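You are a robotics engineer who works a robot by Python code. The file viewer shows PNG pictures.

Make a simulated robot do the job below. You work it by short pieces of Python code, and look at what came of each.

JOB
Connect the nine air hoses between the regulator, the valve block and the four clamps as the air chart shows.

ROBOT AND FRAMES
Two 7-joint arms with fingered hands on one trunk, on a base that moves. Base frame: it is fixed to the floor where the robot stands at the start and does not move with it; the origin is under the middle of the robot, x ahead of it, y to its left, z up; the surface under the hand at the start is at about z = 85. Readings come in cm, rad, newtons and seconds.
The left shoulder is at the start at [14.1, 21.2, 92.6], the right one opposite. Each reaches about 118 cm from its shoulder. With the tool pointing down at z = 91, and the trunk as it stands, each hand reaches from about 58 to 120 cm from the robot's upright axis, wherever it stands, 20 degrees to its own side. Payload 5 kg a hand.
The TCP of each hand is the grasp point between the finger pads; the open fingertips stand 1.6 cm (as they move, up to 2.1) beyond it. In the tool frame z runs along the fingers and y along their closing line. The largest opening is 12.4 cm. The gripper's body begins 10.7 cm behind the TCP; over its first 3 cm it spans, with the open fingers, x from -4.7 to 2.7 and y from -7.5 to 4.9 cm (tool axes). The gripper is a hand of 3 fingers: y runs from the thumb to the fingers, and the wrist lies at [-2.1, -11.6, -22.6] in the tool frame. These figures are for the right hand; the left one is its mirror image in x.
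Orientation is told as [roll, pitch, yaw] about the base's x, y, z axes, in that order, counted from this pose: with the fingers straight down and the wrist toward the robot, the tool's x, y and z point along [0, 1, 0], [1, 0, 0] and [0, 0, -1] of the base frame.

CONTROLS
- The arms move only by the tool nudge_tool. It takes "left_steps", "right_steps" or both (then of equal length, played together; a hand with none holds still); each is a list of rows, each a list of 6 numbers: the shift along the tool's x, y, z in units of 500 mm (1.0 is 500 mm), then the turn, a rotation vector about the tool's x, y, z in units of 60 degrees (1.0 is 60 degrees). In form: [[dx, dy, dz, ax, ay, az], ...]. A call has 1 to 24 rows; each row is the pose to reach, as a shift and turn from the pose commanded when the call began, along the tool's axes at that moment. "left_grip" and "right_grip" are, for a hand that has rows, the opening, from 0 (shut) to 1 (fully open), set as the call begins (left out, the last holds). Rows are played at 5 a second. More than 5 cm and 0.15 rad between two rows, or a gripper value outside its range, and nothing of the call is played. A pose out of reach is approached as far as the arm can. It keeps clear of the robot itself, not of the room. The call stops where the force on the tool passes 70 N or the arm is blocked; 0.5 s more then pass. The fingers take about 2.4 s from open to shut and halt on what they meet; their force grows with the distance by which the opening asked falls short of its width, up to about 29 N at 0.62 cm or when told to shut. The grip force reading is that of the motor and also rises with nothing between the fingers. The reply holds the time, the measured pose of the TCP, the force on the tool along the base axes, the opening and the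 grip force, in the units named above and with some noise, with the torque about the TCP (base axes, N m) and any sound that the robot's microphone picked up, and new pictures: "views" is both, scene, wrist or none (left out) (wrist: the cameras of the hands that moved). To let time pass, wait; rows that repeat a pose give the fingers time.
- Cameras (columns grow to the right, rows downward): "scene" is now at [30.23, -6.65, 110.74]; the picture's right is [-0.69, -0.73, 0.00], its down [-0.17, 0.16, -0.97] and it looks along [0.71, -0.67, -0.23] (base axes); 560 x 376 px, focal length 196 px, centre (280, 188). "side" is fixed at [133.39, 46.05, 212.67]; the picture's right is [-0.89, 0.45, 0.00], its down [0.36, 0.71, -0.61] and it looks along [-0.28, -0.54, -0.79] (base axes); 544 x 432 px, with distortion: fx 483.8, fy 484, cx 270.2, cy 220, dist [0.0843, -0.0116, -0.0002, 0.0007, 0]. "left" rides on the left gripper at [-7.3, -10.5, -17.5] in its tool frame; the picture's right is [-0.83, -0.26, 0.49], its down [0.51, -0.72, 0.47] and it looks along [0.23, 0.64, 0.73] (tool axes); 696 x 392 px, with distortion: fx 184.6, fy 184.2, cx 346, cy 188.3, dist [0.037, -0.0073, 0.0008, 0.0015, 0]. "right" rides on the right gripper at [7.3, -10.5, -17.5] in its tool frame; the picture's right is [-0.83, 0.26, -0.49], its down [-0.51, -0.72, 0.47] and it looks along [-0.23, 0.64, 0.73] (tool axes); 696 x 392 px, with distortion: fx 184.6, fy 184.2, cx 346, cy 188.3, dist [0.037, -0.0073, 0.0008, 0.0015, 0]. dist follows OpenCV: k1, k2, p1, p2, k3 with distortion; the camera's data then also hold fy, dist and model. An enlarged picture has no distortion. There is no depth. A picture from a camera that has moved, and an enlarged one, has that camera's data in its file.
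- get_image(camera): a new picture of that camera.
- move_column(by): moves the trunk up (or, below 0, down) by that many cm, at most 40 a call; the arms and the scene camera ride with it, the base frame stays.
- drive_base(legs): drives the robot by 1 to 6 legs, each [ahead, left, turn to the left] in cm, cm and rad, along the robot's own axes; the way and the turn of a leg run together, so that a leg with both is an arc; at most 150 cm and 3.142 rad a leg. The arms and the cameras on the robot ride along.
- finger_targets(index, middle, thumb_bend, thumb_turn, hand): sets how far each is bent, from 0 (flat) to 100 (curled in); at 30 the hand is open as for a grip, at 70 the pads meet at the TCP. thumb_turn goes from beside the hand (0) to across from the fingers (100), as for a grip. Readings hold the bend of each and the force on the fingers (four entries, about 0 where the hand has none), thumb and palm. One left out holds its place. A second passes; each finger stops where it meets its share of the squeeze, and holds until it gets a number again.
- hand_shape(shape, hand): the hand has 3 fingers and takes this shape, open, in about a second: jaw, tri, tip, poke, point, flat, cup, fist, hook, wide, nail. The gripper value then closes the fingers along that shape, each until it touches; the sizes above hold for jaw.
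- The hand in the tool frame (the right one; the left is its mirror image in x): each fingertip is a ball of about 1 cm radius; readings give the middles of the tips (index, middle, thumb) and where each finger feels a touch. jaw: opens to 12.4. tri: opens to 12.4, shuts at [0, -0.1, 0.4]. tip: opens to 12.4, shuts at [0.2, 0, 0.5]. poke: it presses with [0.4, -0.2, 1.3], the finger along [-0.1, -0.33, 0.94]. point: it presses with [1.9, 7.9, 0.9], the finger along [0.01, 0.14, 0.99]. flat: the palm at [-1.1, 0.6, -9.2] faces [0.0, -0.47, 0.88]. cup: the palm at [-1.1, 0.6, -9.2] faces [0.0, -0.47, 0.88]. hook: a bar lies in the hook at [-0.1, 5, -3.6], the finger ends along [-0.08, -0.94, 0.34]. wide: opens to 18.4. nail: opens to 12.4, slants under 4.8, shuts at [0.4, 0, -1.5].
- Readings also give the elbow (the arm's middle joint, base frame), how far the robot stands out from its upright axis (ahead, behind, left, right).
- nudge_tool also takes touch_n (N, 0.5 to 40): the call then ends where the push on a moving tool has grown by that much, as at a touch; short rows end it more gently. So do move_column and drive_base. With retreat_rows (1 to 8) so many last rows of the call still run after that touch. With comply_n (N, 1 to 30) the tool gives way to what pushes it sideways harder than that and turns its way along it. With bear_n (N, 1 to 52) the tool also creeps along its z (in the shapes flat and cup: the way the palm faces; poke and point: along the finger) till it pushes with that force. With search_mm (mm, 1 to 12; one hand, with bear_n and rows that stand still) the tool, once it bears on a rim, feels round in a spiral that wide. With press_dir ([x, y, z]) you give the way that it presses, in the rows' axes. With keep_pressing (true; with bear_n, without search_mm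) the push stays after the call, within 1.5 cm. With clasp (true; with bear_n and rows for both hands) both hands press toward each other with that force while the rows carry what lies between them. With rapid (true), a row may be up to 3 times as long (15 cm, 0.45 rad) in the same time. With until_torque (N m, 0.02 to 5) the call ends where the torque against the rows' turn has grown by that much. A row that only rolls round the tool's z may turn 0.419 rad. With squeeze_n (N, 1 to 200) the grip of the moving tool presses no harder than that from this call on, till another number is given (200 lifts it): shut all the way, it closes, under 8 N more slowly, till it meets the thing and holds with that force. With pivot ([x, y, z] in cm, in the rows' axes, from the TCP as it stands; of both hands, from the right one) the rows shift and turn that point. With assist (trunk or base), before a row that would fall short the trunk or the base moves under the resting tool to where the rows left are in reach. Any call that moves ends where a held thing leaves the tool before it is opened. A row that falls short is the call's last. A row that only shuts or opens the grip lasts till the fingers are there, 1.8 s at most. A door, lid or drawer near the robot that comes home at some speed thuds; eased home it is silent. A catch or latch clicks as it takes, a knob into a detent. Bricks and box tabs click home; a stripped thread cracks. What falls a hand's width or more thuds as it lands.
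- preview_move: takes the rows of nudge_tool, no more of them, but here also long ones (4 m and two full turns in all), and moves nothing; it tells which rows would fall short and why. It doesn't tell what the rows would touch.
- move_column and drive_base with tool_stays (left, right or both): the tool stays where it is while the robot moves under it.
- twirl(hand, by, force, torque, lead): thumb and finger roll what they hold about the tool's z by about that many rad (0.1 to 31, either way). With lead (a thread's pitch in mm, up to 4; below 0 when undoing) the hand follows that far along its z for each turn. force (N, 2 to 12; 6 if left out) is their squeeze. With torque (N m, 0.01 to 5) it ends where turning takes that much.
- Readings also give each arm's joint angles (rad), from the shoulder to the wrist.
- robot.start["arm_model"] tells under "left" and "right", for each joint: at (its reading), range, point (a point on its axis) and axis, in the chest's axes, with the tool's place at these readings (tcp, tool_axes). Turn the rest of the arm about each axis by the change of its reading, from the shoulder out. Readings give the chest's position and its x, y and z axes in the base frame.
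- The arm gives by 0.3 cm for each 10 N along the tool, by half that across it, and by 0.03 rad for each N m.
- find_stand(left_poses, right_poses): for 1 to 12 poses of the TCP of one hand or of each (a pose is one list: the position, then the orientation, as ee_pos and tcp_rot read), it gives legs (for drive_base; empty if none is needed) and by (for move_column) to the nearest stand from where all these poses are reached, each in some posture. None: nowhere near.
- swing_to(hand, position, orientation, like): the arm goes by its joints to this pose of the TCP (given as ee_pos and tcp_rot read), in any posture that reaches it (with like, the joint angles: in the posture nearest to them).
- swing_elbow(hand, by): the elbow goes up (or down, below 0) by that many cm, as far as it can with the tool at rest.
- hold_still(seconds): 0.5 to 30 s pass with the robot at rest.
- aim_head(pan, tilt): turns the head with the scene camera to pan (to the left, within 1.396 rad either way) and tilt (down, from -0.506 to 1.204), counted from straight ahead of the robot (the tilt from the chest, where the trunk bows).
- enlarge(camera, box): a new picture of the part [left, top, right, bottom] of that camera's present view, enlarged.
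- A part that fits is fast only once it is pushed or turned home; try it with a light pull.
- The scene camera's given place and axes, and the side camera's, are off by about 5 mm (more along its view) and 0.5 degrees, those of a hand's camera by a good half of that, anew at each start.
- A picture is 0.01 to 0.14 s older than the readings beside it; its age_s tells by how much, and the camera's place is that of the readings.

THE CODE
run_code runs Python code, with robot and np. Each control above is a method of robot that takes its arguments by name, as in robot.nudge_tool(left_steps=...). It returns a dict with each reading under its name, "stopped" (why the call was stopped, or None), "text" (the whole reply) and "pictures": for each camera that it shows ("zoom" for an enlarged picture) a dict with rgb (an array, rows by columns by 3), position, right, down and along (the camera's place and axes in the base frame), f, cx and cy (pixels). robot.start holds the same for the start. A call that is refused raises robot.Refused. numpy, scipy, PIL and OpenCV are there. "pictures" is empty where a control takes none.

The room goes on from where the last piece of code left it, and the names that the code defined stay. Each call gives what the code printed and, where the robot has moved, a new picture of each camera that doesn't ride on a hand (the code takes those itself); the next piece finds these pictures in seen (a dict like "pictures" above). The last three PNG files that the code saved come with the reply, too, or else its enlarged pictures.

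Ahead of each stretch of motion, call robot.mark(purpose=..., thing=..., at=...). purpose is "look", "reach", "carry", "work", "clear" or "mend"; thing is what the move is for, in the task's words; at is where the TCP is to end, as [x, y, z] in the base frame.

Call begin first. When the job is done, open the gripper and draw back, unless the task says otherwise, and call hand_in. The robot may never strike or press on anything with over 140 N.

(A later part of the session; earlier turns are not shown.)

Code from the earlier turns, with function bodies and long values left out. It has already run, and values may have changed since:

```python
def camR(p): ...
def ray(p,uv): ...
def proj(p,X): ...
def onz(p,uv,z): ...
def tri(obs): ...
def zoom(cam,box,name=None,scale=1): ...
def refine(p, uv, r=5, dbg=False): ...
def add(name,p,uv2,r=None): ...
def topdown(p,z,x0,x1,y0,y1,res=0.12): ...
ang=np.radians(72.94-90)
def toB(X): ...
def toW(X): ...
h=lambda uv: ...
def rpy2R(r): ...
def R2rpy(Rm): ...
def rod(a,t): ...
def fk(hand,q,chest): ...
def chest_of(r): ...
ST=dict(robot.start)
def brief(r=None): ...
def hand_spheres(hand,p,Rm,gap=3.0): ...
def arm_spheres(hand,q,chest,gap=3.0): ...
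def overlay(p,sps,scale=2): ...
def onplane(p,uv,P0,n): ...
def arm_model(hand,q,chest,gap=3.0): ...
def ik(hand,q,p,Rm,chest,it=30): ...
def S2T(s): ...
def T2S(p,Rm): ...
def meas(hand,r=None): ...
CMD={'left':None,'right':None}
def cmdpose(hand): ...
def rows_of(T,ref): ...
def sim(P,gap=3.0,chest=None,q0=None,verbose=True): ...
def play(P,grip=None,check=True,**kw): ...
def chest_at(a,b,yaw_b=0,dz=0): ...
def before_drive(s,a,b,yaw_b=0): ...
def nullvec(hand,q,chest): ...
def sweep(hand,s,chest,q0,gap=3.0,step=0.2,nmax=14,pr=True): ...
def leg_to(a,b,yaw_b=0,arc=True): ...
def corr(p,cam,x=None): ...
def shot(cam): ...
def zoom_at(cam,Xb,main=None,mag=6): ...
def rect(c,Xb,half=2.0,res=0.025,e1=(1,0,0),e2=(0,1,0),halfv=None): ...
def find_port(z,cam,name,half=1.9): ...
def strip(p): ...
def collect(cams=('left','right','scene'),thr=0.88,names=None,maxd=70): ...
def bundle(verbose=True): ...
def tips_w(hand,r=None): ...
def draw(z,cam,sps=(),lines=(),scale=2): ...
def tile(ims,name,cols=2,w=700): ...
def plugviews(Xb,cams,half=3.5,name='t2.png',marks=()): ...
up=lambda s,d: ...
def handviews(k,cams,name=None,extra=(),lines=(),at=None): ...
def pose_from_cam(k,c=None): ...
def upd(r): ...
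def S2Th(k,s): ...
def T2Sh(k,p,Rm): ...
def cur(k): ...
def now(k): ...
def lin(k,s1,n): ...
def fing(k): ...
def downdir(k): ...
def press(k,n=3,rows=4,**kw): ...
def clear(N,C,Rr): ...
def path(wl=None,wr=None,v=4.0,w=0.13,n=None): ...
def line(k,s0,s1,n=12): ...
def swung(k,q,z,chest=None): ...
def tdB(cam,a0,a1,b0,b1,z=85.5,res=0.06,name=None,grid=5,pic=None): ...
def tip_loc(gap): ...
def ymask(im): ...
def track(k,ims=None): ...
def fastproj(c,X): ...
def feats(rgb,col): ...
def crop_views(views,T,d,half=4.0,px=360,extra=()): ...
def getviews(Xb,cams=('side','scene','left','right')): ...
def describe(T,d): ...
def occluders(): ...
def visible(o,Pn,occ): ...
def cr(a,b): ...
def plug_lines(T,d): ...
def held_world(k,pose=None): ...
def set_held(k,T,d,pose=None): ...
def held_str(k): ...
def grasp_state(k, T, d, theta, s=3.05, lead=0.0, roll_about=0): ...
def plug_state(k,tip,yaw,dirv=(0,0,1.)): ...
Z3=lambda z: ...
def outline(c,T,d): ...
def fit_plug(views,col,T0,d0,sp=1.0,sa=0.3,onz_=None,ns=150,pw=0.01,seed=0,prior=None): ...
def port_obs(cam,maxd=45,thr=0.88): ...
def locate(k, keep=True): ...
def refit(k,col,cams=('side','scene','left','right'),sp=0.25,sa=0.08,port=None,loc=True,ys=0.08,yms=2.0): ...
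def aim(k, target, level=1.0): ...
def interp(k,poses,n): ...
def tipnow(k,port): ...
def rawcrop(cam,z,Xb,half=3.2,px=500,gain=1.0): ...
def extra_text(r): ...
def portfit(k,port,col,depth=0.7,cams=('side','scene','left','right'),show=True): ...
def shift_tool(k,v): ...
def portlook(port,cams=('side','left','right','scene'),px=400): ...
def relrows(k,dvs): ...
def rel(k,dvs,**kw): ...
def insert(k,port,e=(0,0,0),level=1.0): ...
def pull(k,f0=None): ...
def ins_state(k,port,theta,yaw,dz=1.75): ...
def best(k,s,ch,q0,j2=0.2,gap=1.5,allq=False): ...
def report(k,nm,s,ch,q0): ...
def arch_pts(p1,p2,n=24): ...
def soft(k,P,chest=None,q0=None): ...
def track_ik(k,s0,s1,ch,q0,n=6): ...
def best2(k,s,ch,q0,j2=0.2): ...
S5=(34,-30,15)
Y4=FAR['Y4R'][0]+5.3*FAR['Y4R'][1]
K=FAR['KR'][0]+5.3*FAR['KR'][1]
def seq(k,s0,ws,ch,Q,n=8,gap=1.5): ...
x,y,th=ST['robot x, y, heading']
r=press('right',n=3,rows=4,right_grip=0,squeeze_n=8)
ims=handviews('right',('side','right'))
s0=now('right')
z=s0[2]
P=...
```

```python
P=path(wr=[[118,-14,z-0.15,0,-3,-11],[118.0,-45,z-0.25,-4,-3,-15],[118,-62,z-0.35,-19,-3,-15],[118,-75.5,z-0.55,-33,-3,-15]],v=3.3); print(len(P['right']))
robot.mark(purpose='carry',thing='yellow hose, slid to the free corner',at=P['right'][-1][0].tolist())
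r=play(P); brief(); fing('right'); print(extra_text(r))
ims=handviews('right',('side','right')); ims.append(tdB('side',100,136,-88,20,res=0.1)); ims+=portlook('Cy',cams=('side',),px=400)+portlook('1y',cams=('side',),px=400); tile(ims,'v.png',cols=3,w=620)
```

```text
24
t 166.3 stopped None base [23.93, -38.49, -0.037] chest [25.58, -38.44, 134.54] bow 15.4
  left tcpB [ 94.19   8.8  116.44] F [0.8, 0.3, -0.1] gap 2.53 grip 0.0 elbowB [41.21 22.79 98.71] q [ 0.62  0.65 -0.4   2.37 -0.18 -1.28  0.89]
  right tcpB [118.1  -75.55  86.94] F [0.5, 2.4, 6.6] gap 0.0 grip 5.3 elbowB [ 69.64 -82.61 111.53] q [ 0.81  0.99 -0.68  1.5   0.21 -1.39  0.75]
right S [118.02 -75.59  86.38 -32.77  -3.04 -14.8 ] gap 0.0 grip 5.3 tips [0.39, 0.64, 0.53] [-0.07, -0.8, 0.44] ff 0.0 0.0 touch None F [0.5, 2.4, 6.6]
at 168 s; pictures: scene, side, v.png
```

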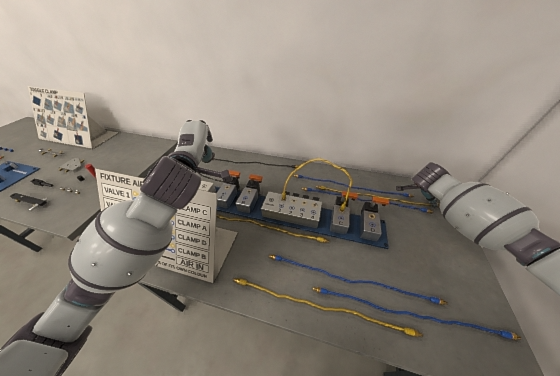

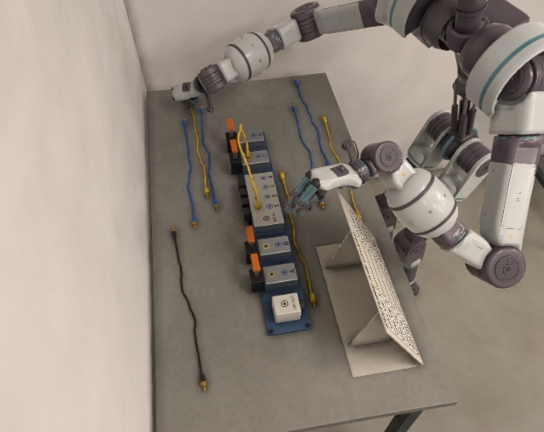

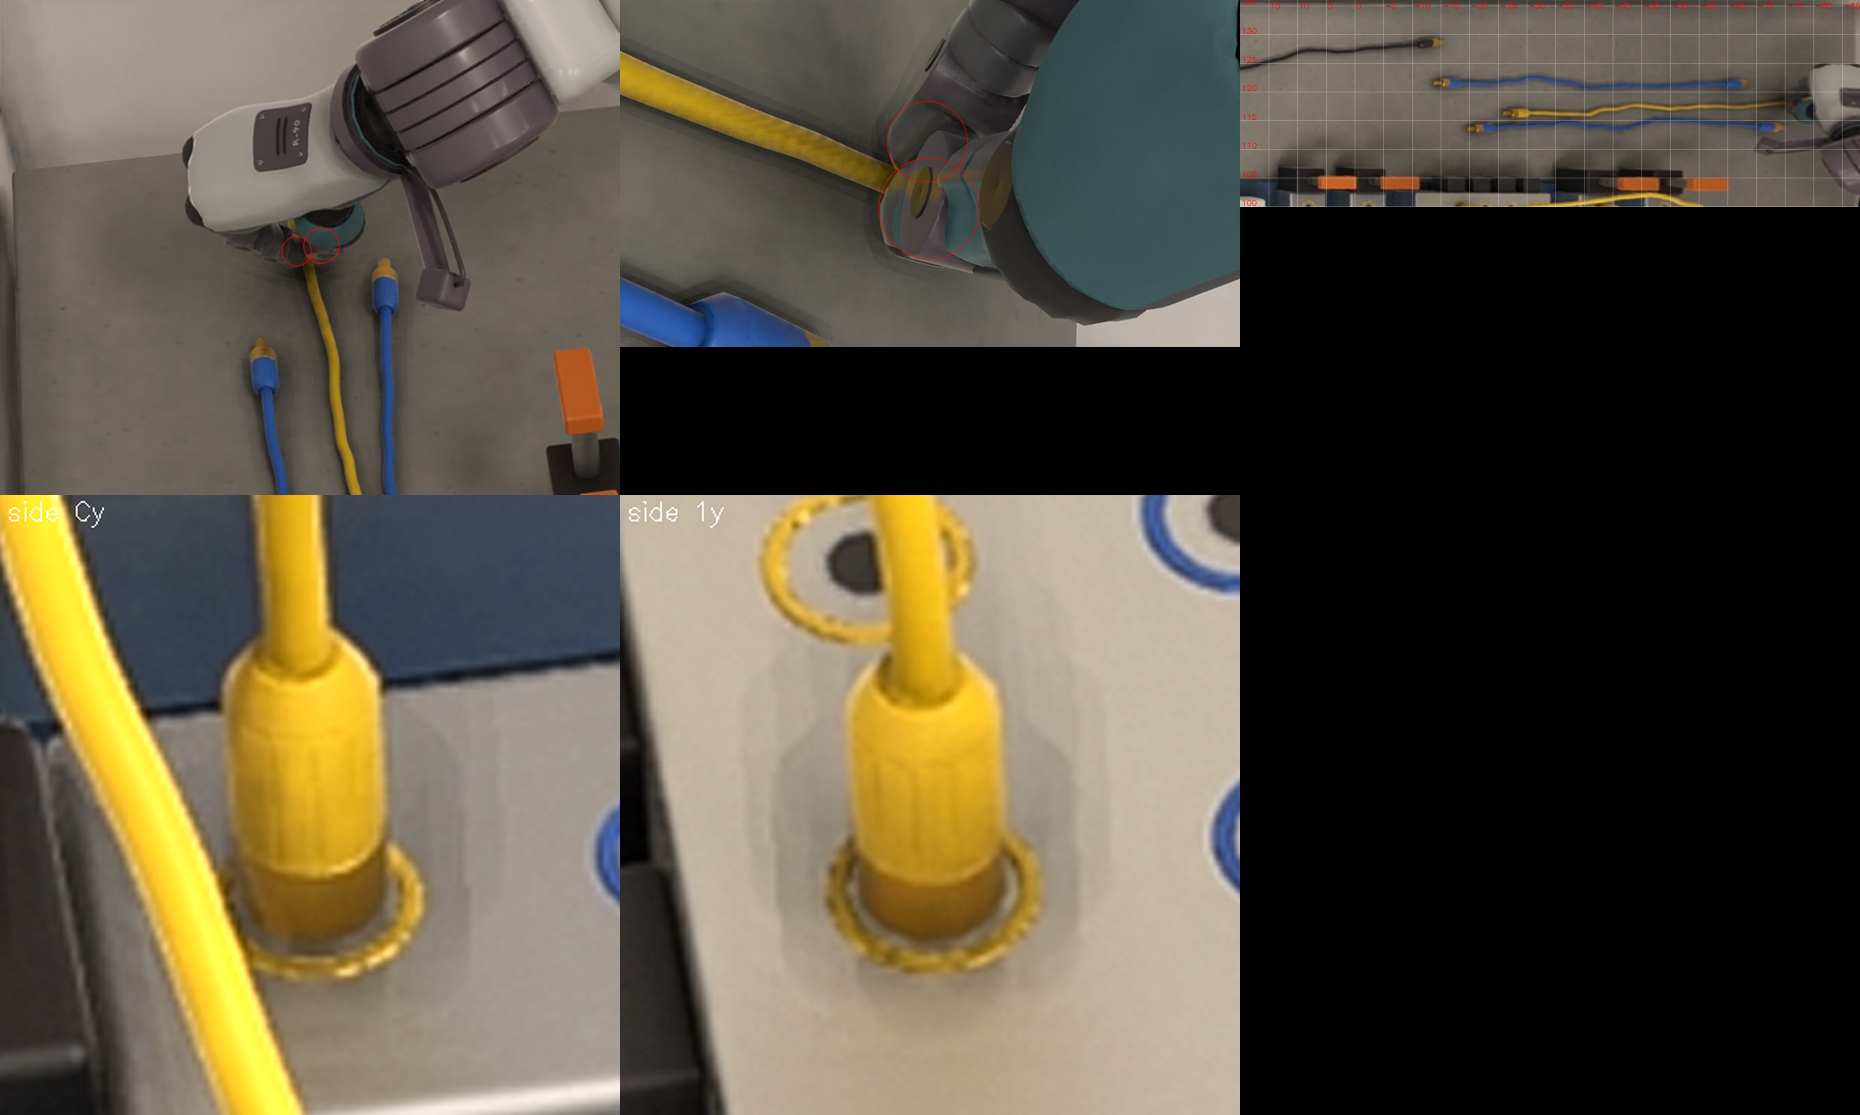

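```python
CMD['right']=None
P=path(wr=[[118.3,-74.5,91,-30,-3,-15],[122,-52,99.5,-14,-3,-10],[127,-19,99.5,-2,-3,-3],[128.1,-10.6,93,0,-3,0],[K[0],K[1],87.4,0,-3,0]],v=4.0); Q=sim(P,gap=2.4); soft('right',P)
n=3
robot.mark(purpose='reach',thing='black hose behind the fixture',at=P['right'][-1][0].tolist())
r=play(P,grip={'right':0.2}); brief(); fing('right')
ims=handviews('right',('side','right')); ims.append(tdB('side',100,136,-88,20,res=0.1)); tile(ims,'v.png',cols=2,w=700)
```

```text
sim right N 22 | near 3.6 el1 wallR 2 | chart 25.8 fa14 21 | ikerr 0.00 lim 0.43 q [ 1.22  0.14 -0.81  0.97  0.18 -1.19  0.88] elbow [ 83.16 -42.67 108.43]
 arms apart 21.4 tip cam 18
  arches right -5.9 fa19 1y-Cy 19
t 172.6 stopped None base [23.93, -38.49, -0.037] chest [25.72, -38.63, 134.78] bow 15.3
  left tcpB [ 94.19   8.68 116.54] F [-0.3, 1.3, 0.2] gap 2.53 grip 0.1 elbowB [41.21 22.79 98.71] q [ 0.62  0.65 -0.4   2.37 -0.18 -1.28  0.89]
  right tcpB [128.56 -10.4   87.32] F [0.0, -0.5, -0.3] gap 2.4 grip 0.1 elbowB [ 83.16 -42.63 108.62] q [ 1.22  0.14 -0.81  0.96  0.18 -1.18  0.89]
right S [128.49 -10.15  86.81  -0.17  -3.09  -0.3 ] gap 2.4 grip 0.1 tips [0.18, 2.17, 0.55] [0.03, -2.35, 0.42] ff 0.1 0.0 touch None F [0.0, -0.5, -0.3]
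at 173 s; pictures: scene, side, v.png
```

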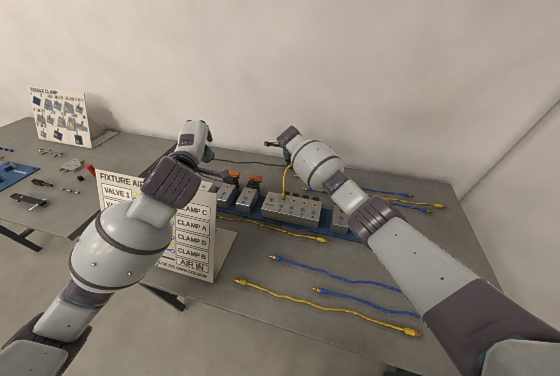

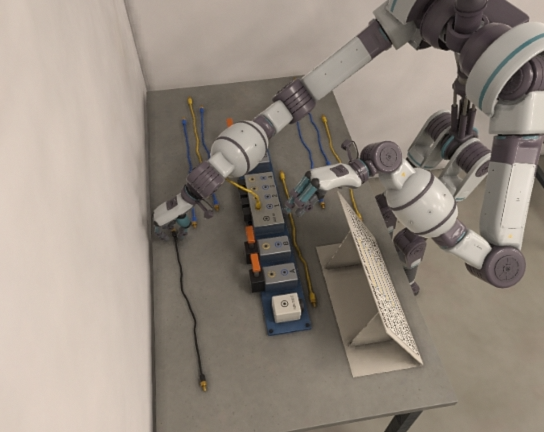

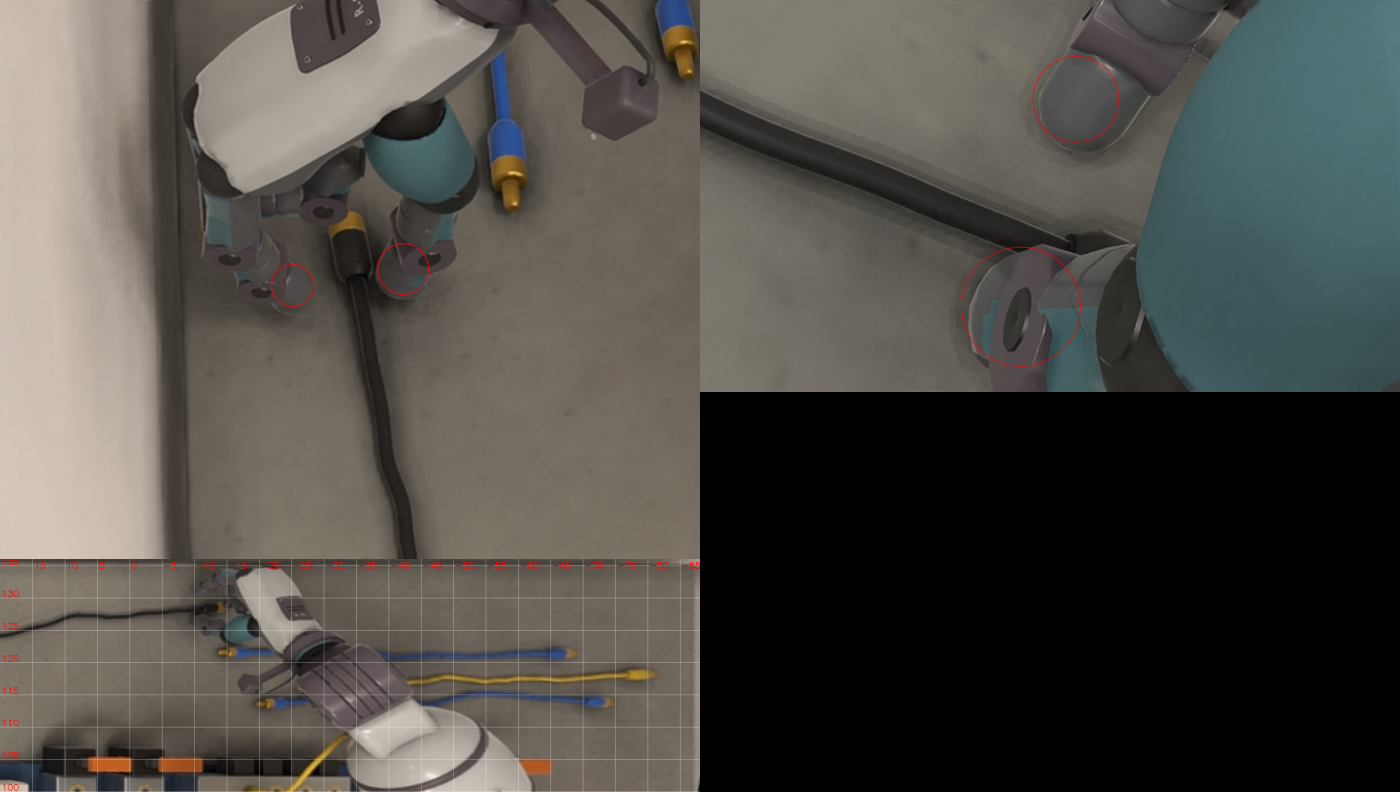

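```python
r=press('right',n=3,rows=4,right_grip=0,squeeze_n=8); fing('right')
s0=now('right'); z=min(s0[2],86.85)
P=path(wr=[[128.2,-22,z-0.15,0,-3,-2],[128,-45,z-0.22,-6,-3,-5],[128,-62,z-0.42,-30,-3,-3],[128,-73.5,z-0.65,-55,-3,0]],v=3.3); Q=sim(P,gap=0.5)
robot.mark(purpose='carry',thing='black hose, slid to the free corner',at=P['right'][-1][0].tolist())
r=play(P); brief(); fing('right'); print(extra_text(r))
ims=handviews('right',('side','right')); ims.append(tdB('side',100,136,-88,20,res=0.1)); tile(ims,'v.png',cols=2,w=800)
```

```text
right S [128.26 -10.16  86.59  -0.17  -3.09  -0.3 ] gap 0.0 grip 7.6 tips [0.39, 0.72, 0.62] [-0.04, -0.85, 0.42] ff 0.0 0.0 touch None F [0.37, 0.44, 1.87]
 sim right N 21 | near 1.6 imid table 20 | chart 26.4 fa14 0 | ikerr 0.00 lim 0.55 q [ 1.04  0.82 -0.94  1.19 -0.07 -1.27  0.52] elbow [ 76.75 -74.38 110.7 ]
 arms apart 23.4 tip wr2 0
t 179.7 stopped None base [23.94, -38.49, -0.037] chest [25.77, -38.44, 134.57] bow 15.5
  left tcpB [ 94.17   8.72 116.52] F [-0.9, -0.2, 0.2] gap 2.53 grip 0.1 elbowB [41.28 22.82 98.49] q [ 0.63  0.65 -0.4   2.38 -0.17 -1.28  0.89]
  right tcpB [128.32 -73.23  86.68] F [0.9, 1.8, 3.7] gap 0.0 grip 8.5 elbowB [ 76.96 -74.18 110.54] q [ 1.05  0.82 -0.94  1.19 -0.07 -1.26  0.52]
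right S [128.24 -73.49  86.18 -54.77  -2.98  -0.13] gap 0.0 grip 8.5 tips [0.39, 0.72, 0.62] [-0.2, -0.72, 0.39] ff 0.0 0.0 touch None F [0.9, 1.8, 3.7]
at 180 s; pictures: scene, side, v.png
```

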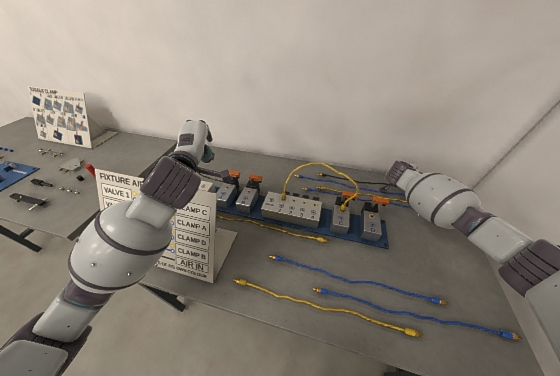

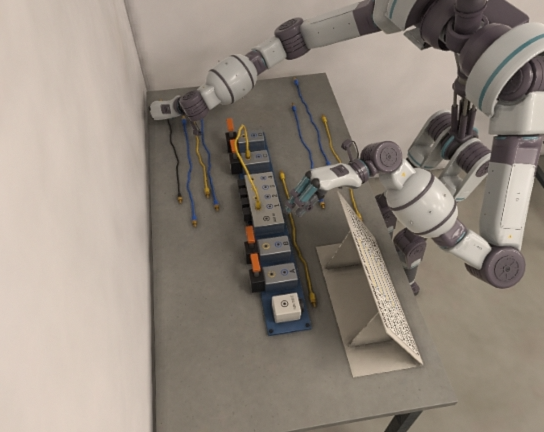

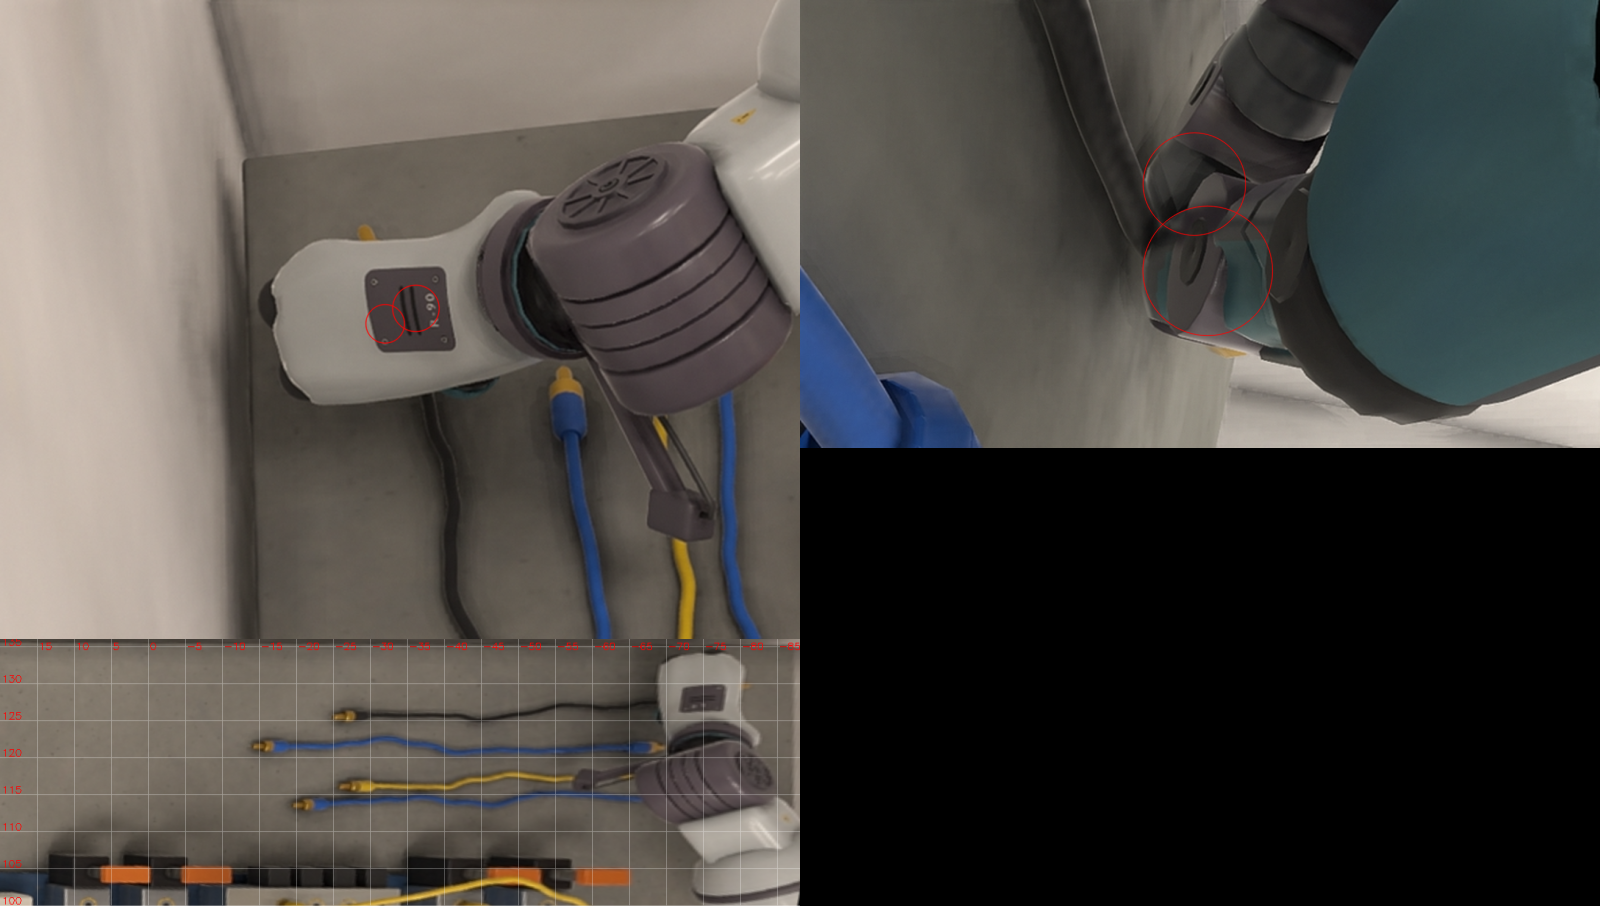

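```python
ims=portlook('Cy',cams=('side','scene'),px=400)+portlook('1y',cams=('side','scene'),px=400)
z1=zoom('scene',[270,140,390,230]); z2=zoom('side',[200,110,300,220])
tile(ims,'a.png',cols=4,w=400); tile([np.asarray(z['rgb']).astype(np.uint8) for z in (z1,z2)],'b.png',cols=2,w=800)
```

```text
at 180 s; pictures: a.png, b.png
```

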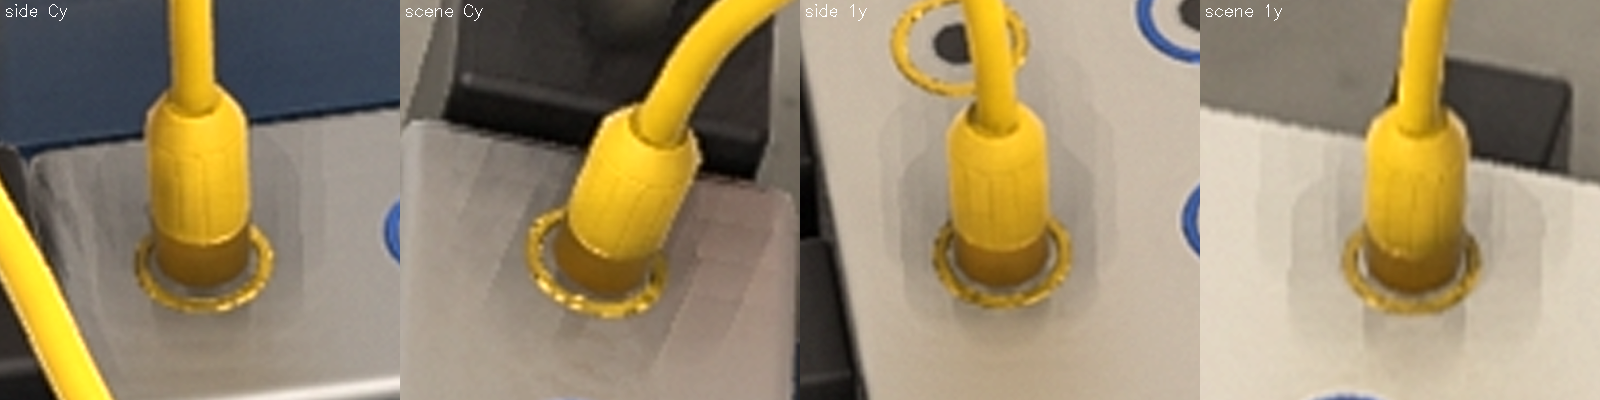

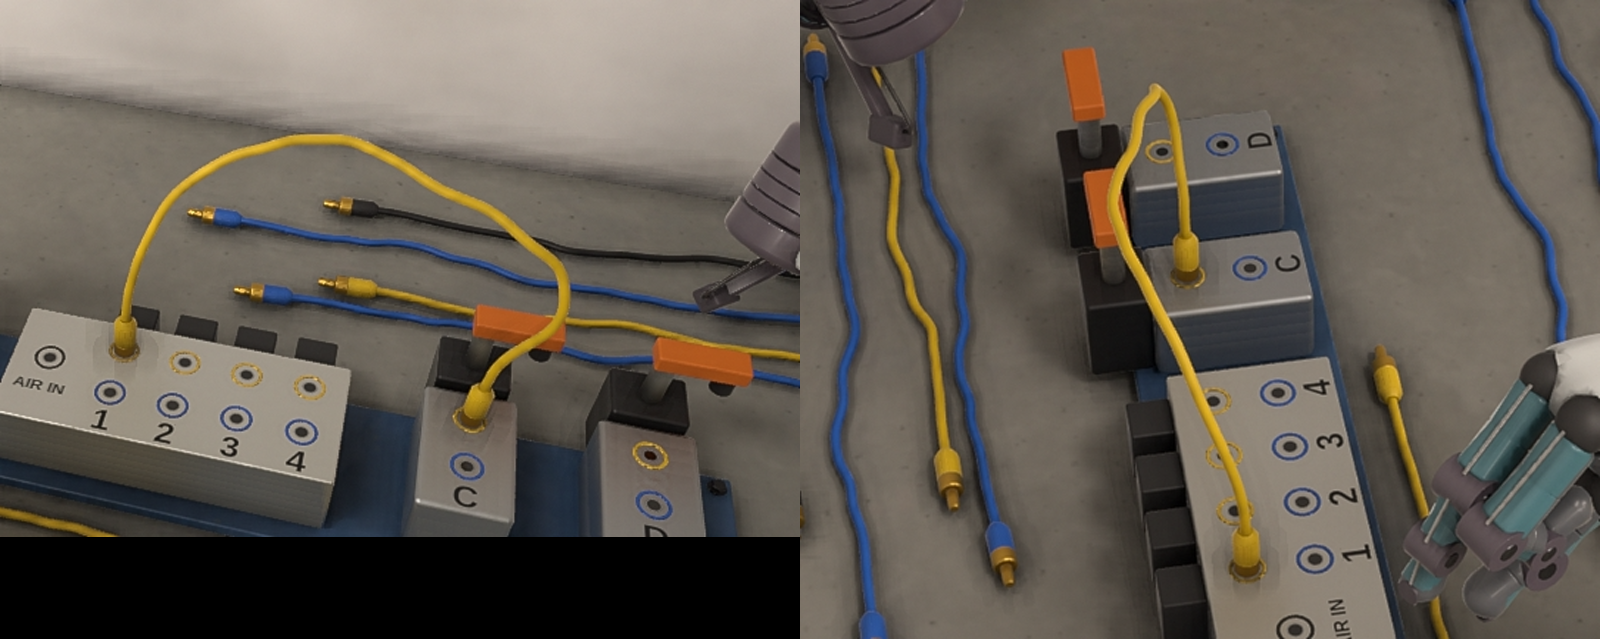

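```python
s=[128.45,-75.6,86.45,-58,-3,3]
CMD['right']=None
P={'right':[S2Th('right',now('right')+np.array([0,0,0.35,0,0,0]))]*2+line('right',now('right')+np.array([0,0,0.35,0,0,0]),np.array(s)+np.array([0,0,0.15,0,0,0]),3)}
robot.mark(purpose='reach',thing='black hose plug',at=P['right'][-1][0].tolist())
r=play(P,grip={'right':0.22}); brief(); fing('right')
ims=handviews('right',('side','right','scene')); tile(ims,'v.png',cols=2,w=800)
```

```text
t 181.5 stopped None base [23.93, -38.5, -0.037] chest [25.76, -38.48, 134.56] bow 15.5
  left tcpB [ 94.16   8.68 116.53] F [0.0, -0.1, -0.8] gap 2.53 grip 0.0 elbowB [41.28 22.82 98.49] q [ 0.63  0.65 -0.4   2.38 -0.17 -1.28  0.89]
  right tcpB [128.45 -75.43  86.69] F [-1.6, 0.8, 3.0] gap 3.02 grip 0.1 elbowB [ 76.42 -75.39 111.13] q [ 1.03  0.85 -0.96  1.19 -0.1  -1.21  0.5 ]
right S [128.39 -75.73  86.21 -58.16  -2.98   3.19] gap 3.02 grip 0.1 tips [0.13, 2.46, 0.64] [-0.07, -2.87, 0.33] ff 0.0 0.0 touch None F [-1.6, 0.8, 3.0]
at 182 s; pictures: scene, side, v.png
```

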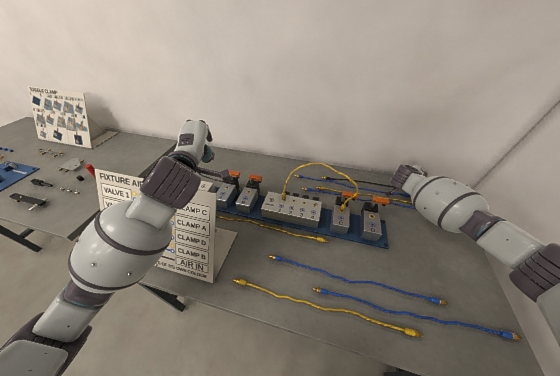

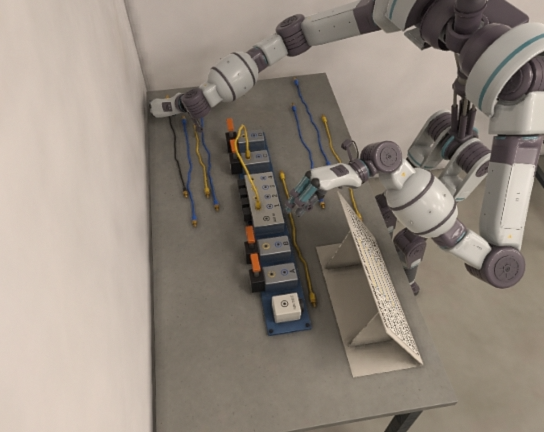

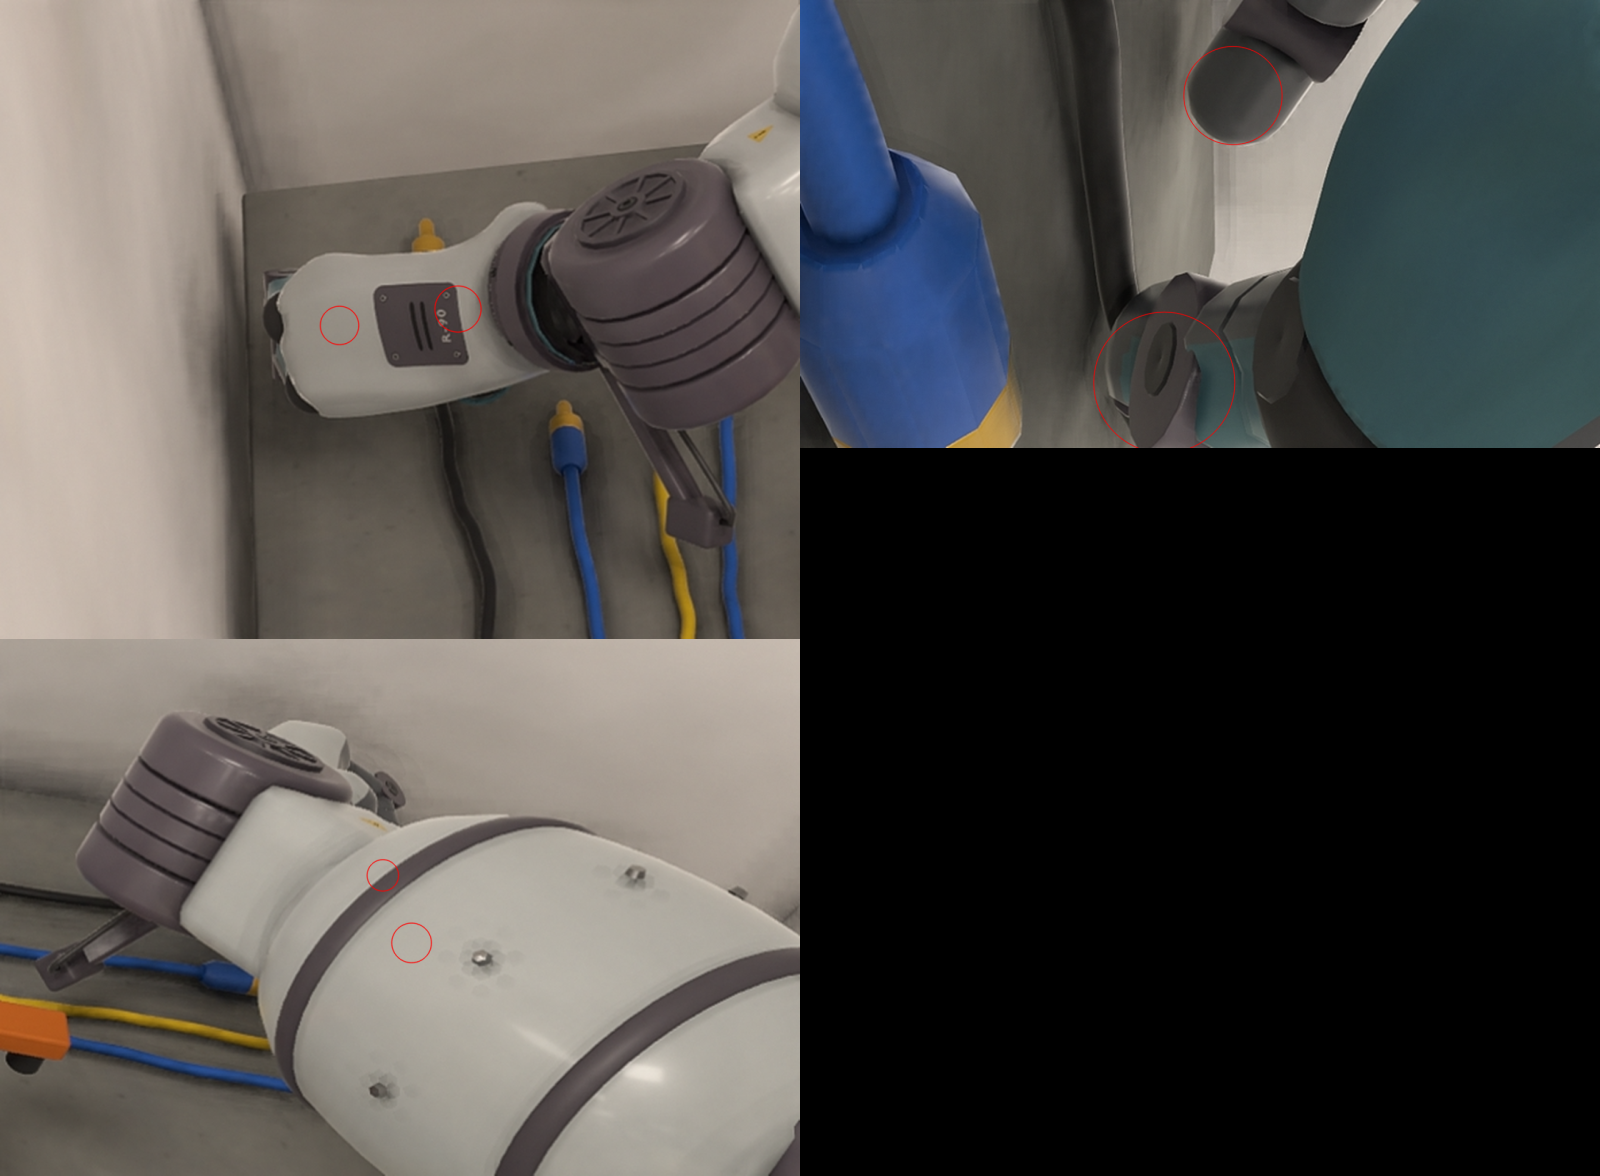

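```python
ims=plugviews(np.array([127.2,-80,85.78]),('side',),half=4)
ims.append(tdB('side',120,136,-86,-22,z=85.6,res=0.05,grid=2))
z=zoom('right',[330,120,580,300]); ims.append(np.asarray(z['rgb']).astype(np.uint8))
tile(ims,'v.png',cols=1,w=1200)
```

```text
at 182 s; pictures: v.png
```

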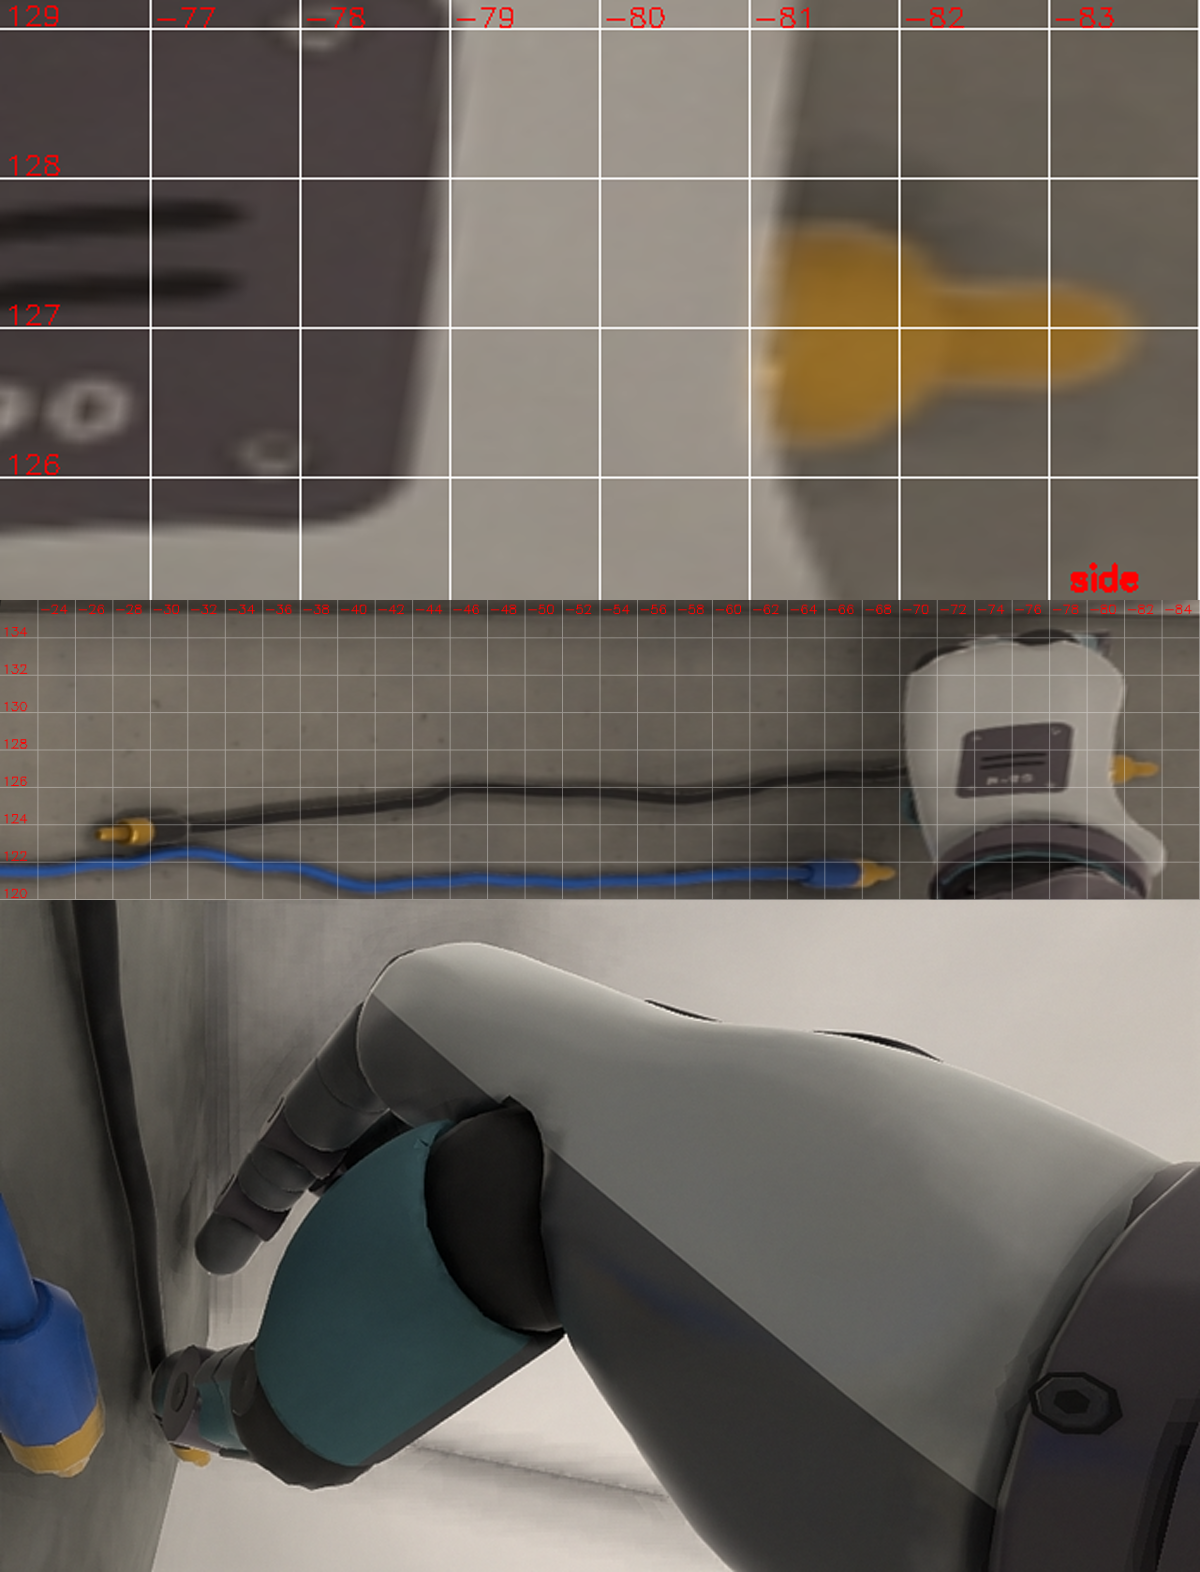

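```python
s0=now('right'); CMD['right']=None
P={'right':line('right',s0,s0+np.array([-0.2,0,1.3,0,0,0]),2)+line('right',s0+np.array([-0.2,0,1.3,0,0,0]),[127.0,-79.3,87.3,-58,-3,0],3)}
robot.mark(purpose='reach',thing='black hose plug',at=P['right'][-1][0].tolist())
r=play(P); brief(); fing('right')
ims=handviews('right',('side','right'))+plugviews(np.array([127.2,-80,85.78]),('side',),half=4); ims.append(tdB('side',120,136,-86,-22,z=85.6,res=0.05,grid=2)); tile(ims,'v.png',cols=2,w=800)
```

```text
t 183.8 stopped None base [23.93, -38.5, -0.037] chest [25.73, -38.58, 134.56] bow 15.5
  left tcpB [ 94.18   8.65 116.55] F [0.4, 0.1, -0.2] gap 2.53 grip 0.1 elbowB [41.28 22.82 98.49] q [ 0.63  0.65 -0.4   2.38 -0.17 -1.28  0.89]
  right tcpB [127.23 -79.15  87.9 ] F [0.2, 1.4, -0.5] gap 2.57 grip 0.0 elbowB [ 75.29 -77.47 111.91] q [ 1.01  0.9  -0.93  1.22 -0.08 -1.23  0.5 ]
right S [127.16 -79.44  87.42 -57.93  -3.09   0.27] gap 2.57 grip 0.0 tips [0.13, 2.46, 0.64] [0.01, -2.45, 0.36] ff 0.0 0.0 touch None F [0.2, 1.4, -0.5]
at 184 s; pictures: scene, side, v.png
```

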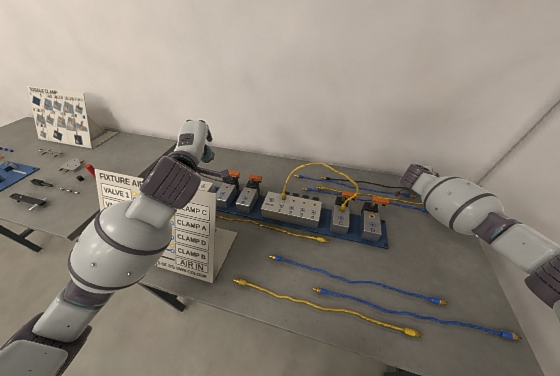

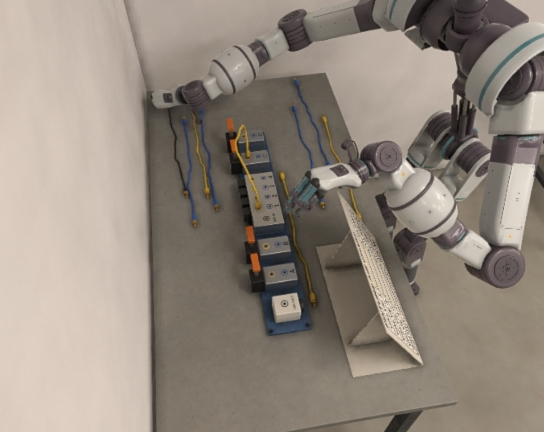

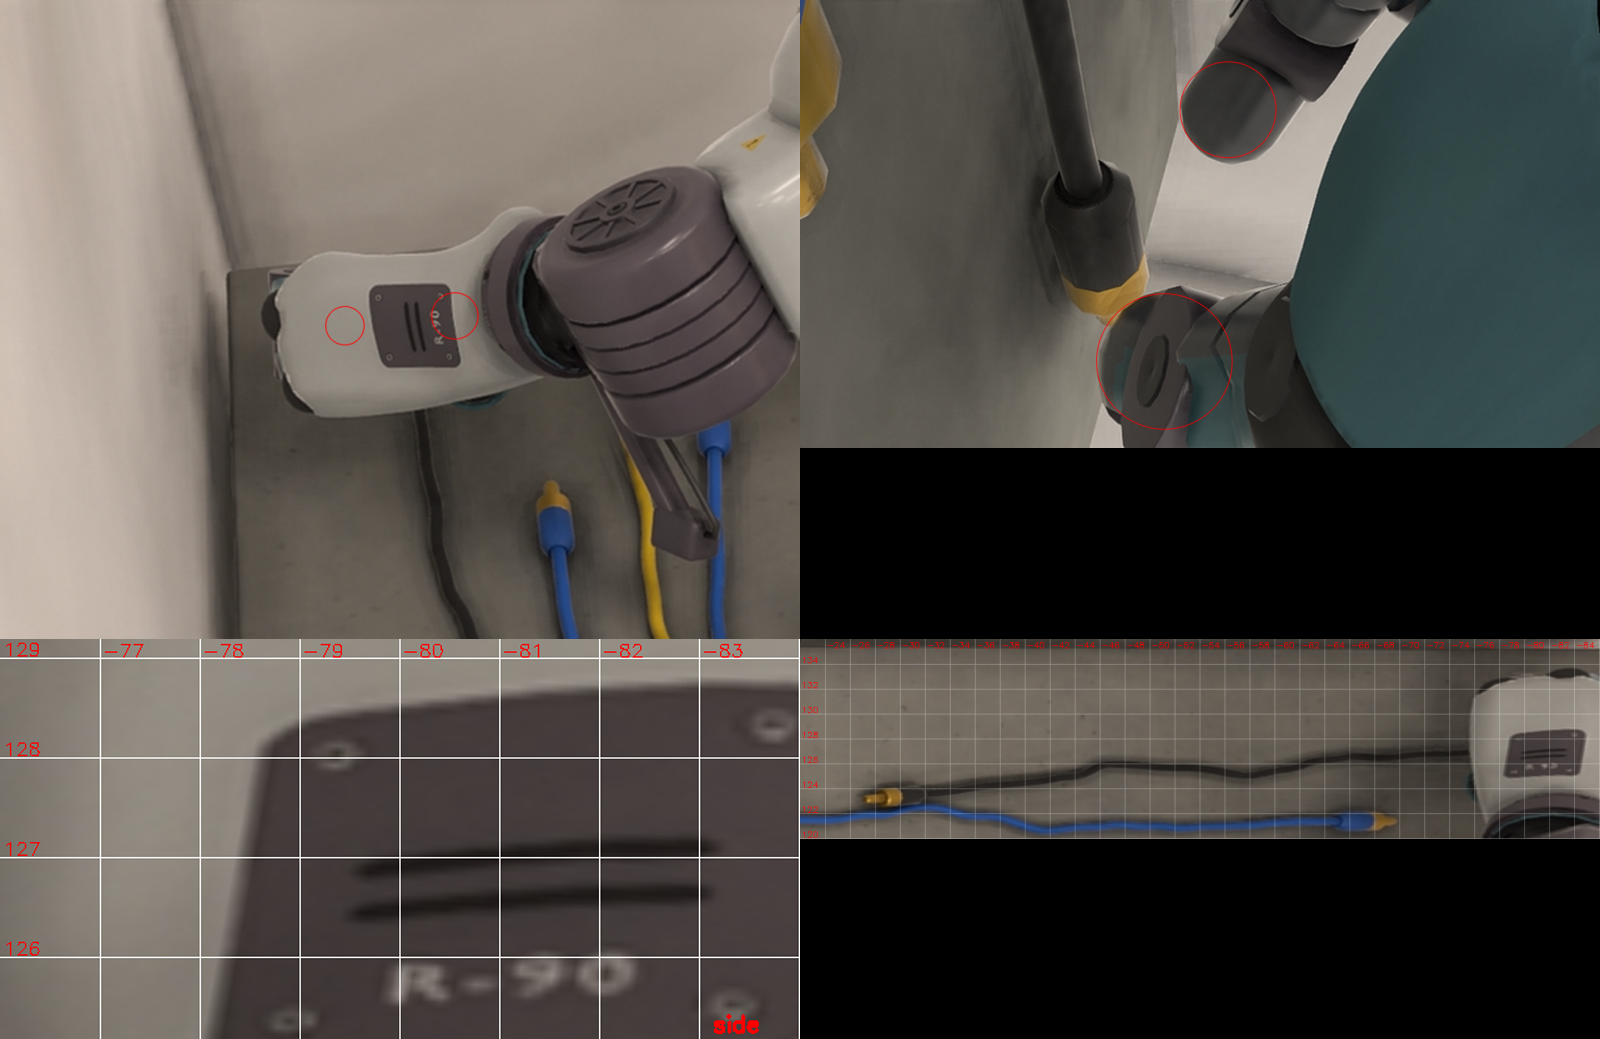

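```python
T0=np.array([126.95,-82.1,85.78]); d0=np.array([0,1.,0])
v=getviews(T0+2*d0,('right',))
T,d,sc=fit_plug(v,'k',T0,d0,sp=0.6,sa=0.1,onz_=None,ns=200,pw=0.004)
print(describe(T,d),sc); ims=crop_views(v,T,d,px=500)
T2,d2,sc=fit_plug(v,'k',T0,d0,sp=0.6,sa=0.1,onz_=85.78,ns=200,pw=0.004)
print(describe(T2,d2),sc); ims+=crop_views(v,T2,d2,px=500); tile(ims,'v.png',cols=2,w=600)
```

```text
tip [127.11 -82.98  85.83] dir [-0.01  1.   -0.03] elev -1.5 az 90.5 right 0.17/0.62
tip [127.11 -82.84  85.78] dir [-0.04  1.    0.  ] elev 0.0 az 92.1 right 0.17/0.65
at 184 s; pictures: v.png
```

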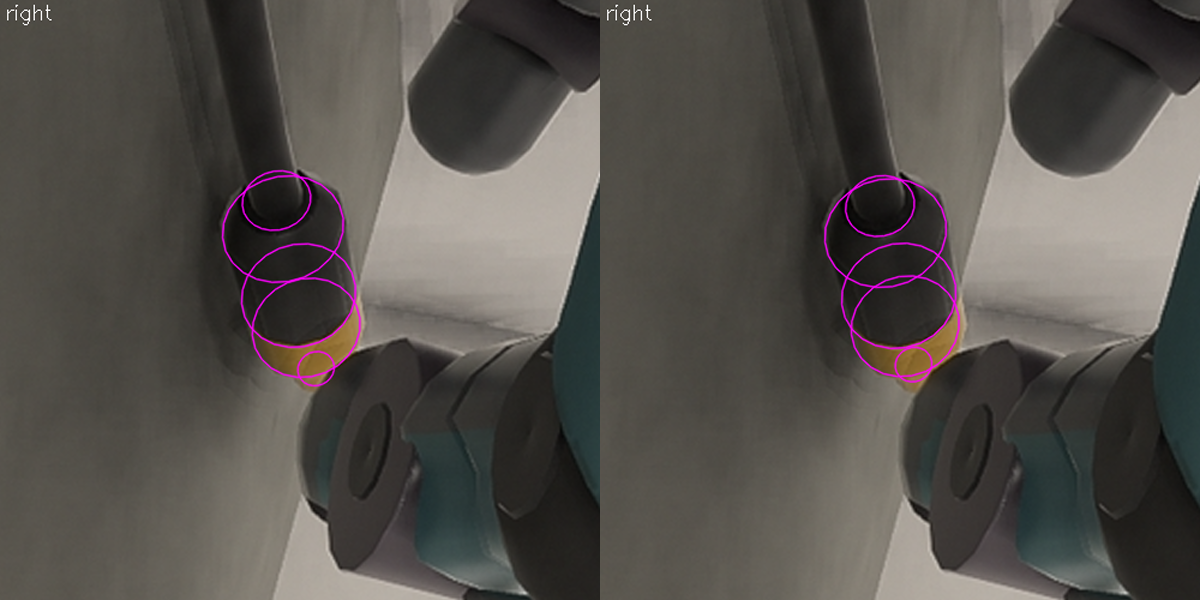

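```python
def table_pick(k,s,col,T=None,d=None,name='plug'):
    robot.mark(purpose='reach',thing=name,at=S2Th(k,s)[0].tolist())
    play({k:lin(k,s,2)},grip={k:0.2})
    press(k,n=4); fing(k)
    press(k,n=4,rows=3,squeeze_n=6,**{k+'_grip':0}); fing(k)
table_pick('right',[127.0,-79.35,86.2,-58,-3,1],'k',name='black hose plug')
robot.mark(purpose='carry',thing='black hose',at=(np.array(ST['right_ee_pos'])+Z3(1.6)).tolist())
r=rel('right',[Z3(0.5),Z3(1.1),Z3(1.7)]); fing('right')
ims=handviews('right',('side','right')); tile(ims,'v.png',cols=2,w=800)
```

```text
right S [127.13 -79.29  85.84 -58.1   -3.21   1.02] gap 2.46 grip 0.0 tips [0.15, 2.2, 0.59] [-0.11, -2.29, 0.3] ff 0.0 2.5 touch [None, None, [0.4, -2.75, 1.69]] F [-0.11, 0.25, 0.45]
right S [127.17 -79.29  85.88 -58.27  -3.27   0.9 ] gap 0.83 grip 6.3 tips [0.38, 1.43, 0.59] [0.0, -1.72, 0.33] ff 9.6 5.5 touch [[0.46, 1.11, 0.95], None, [0.07, -0.79, 0.36]] F [1.33, -0.75, 5.15]
right S [127.14 -79.37  87.54 -58.1   -3.09   0.96] gap 0.66 grip 3.5 tips [0.29, 1.28, 0.61] [-0.01, -1.81, 0.49] ff 3.6 3.5 touch [[0.28, 0.62, 0.64], None, [0.19, -0.9, 0.46]] F [0.4, -0.1, -0.3]
at 189 s; pictures: scene, side, v.png
```

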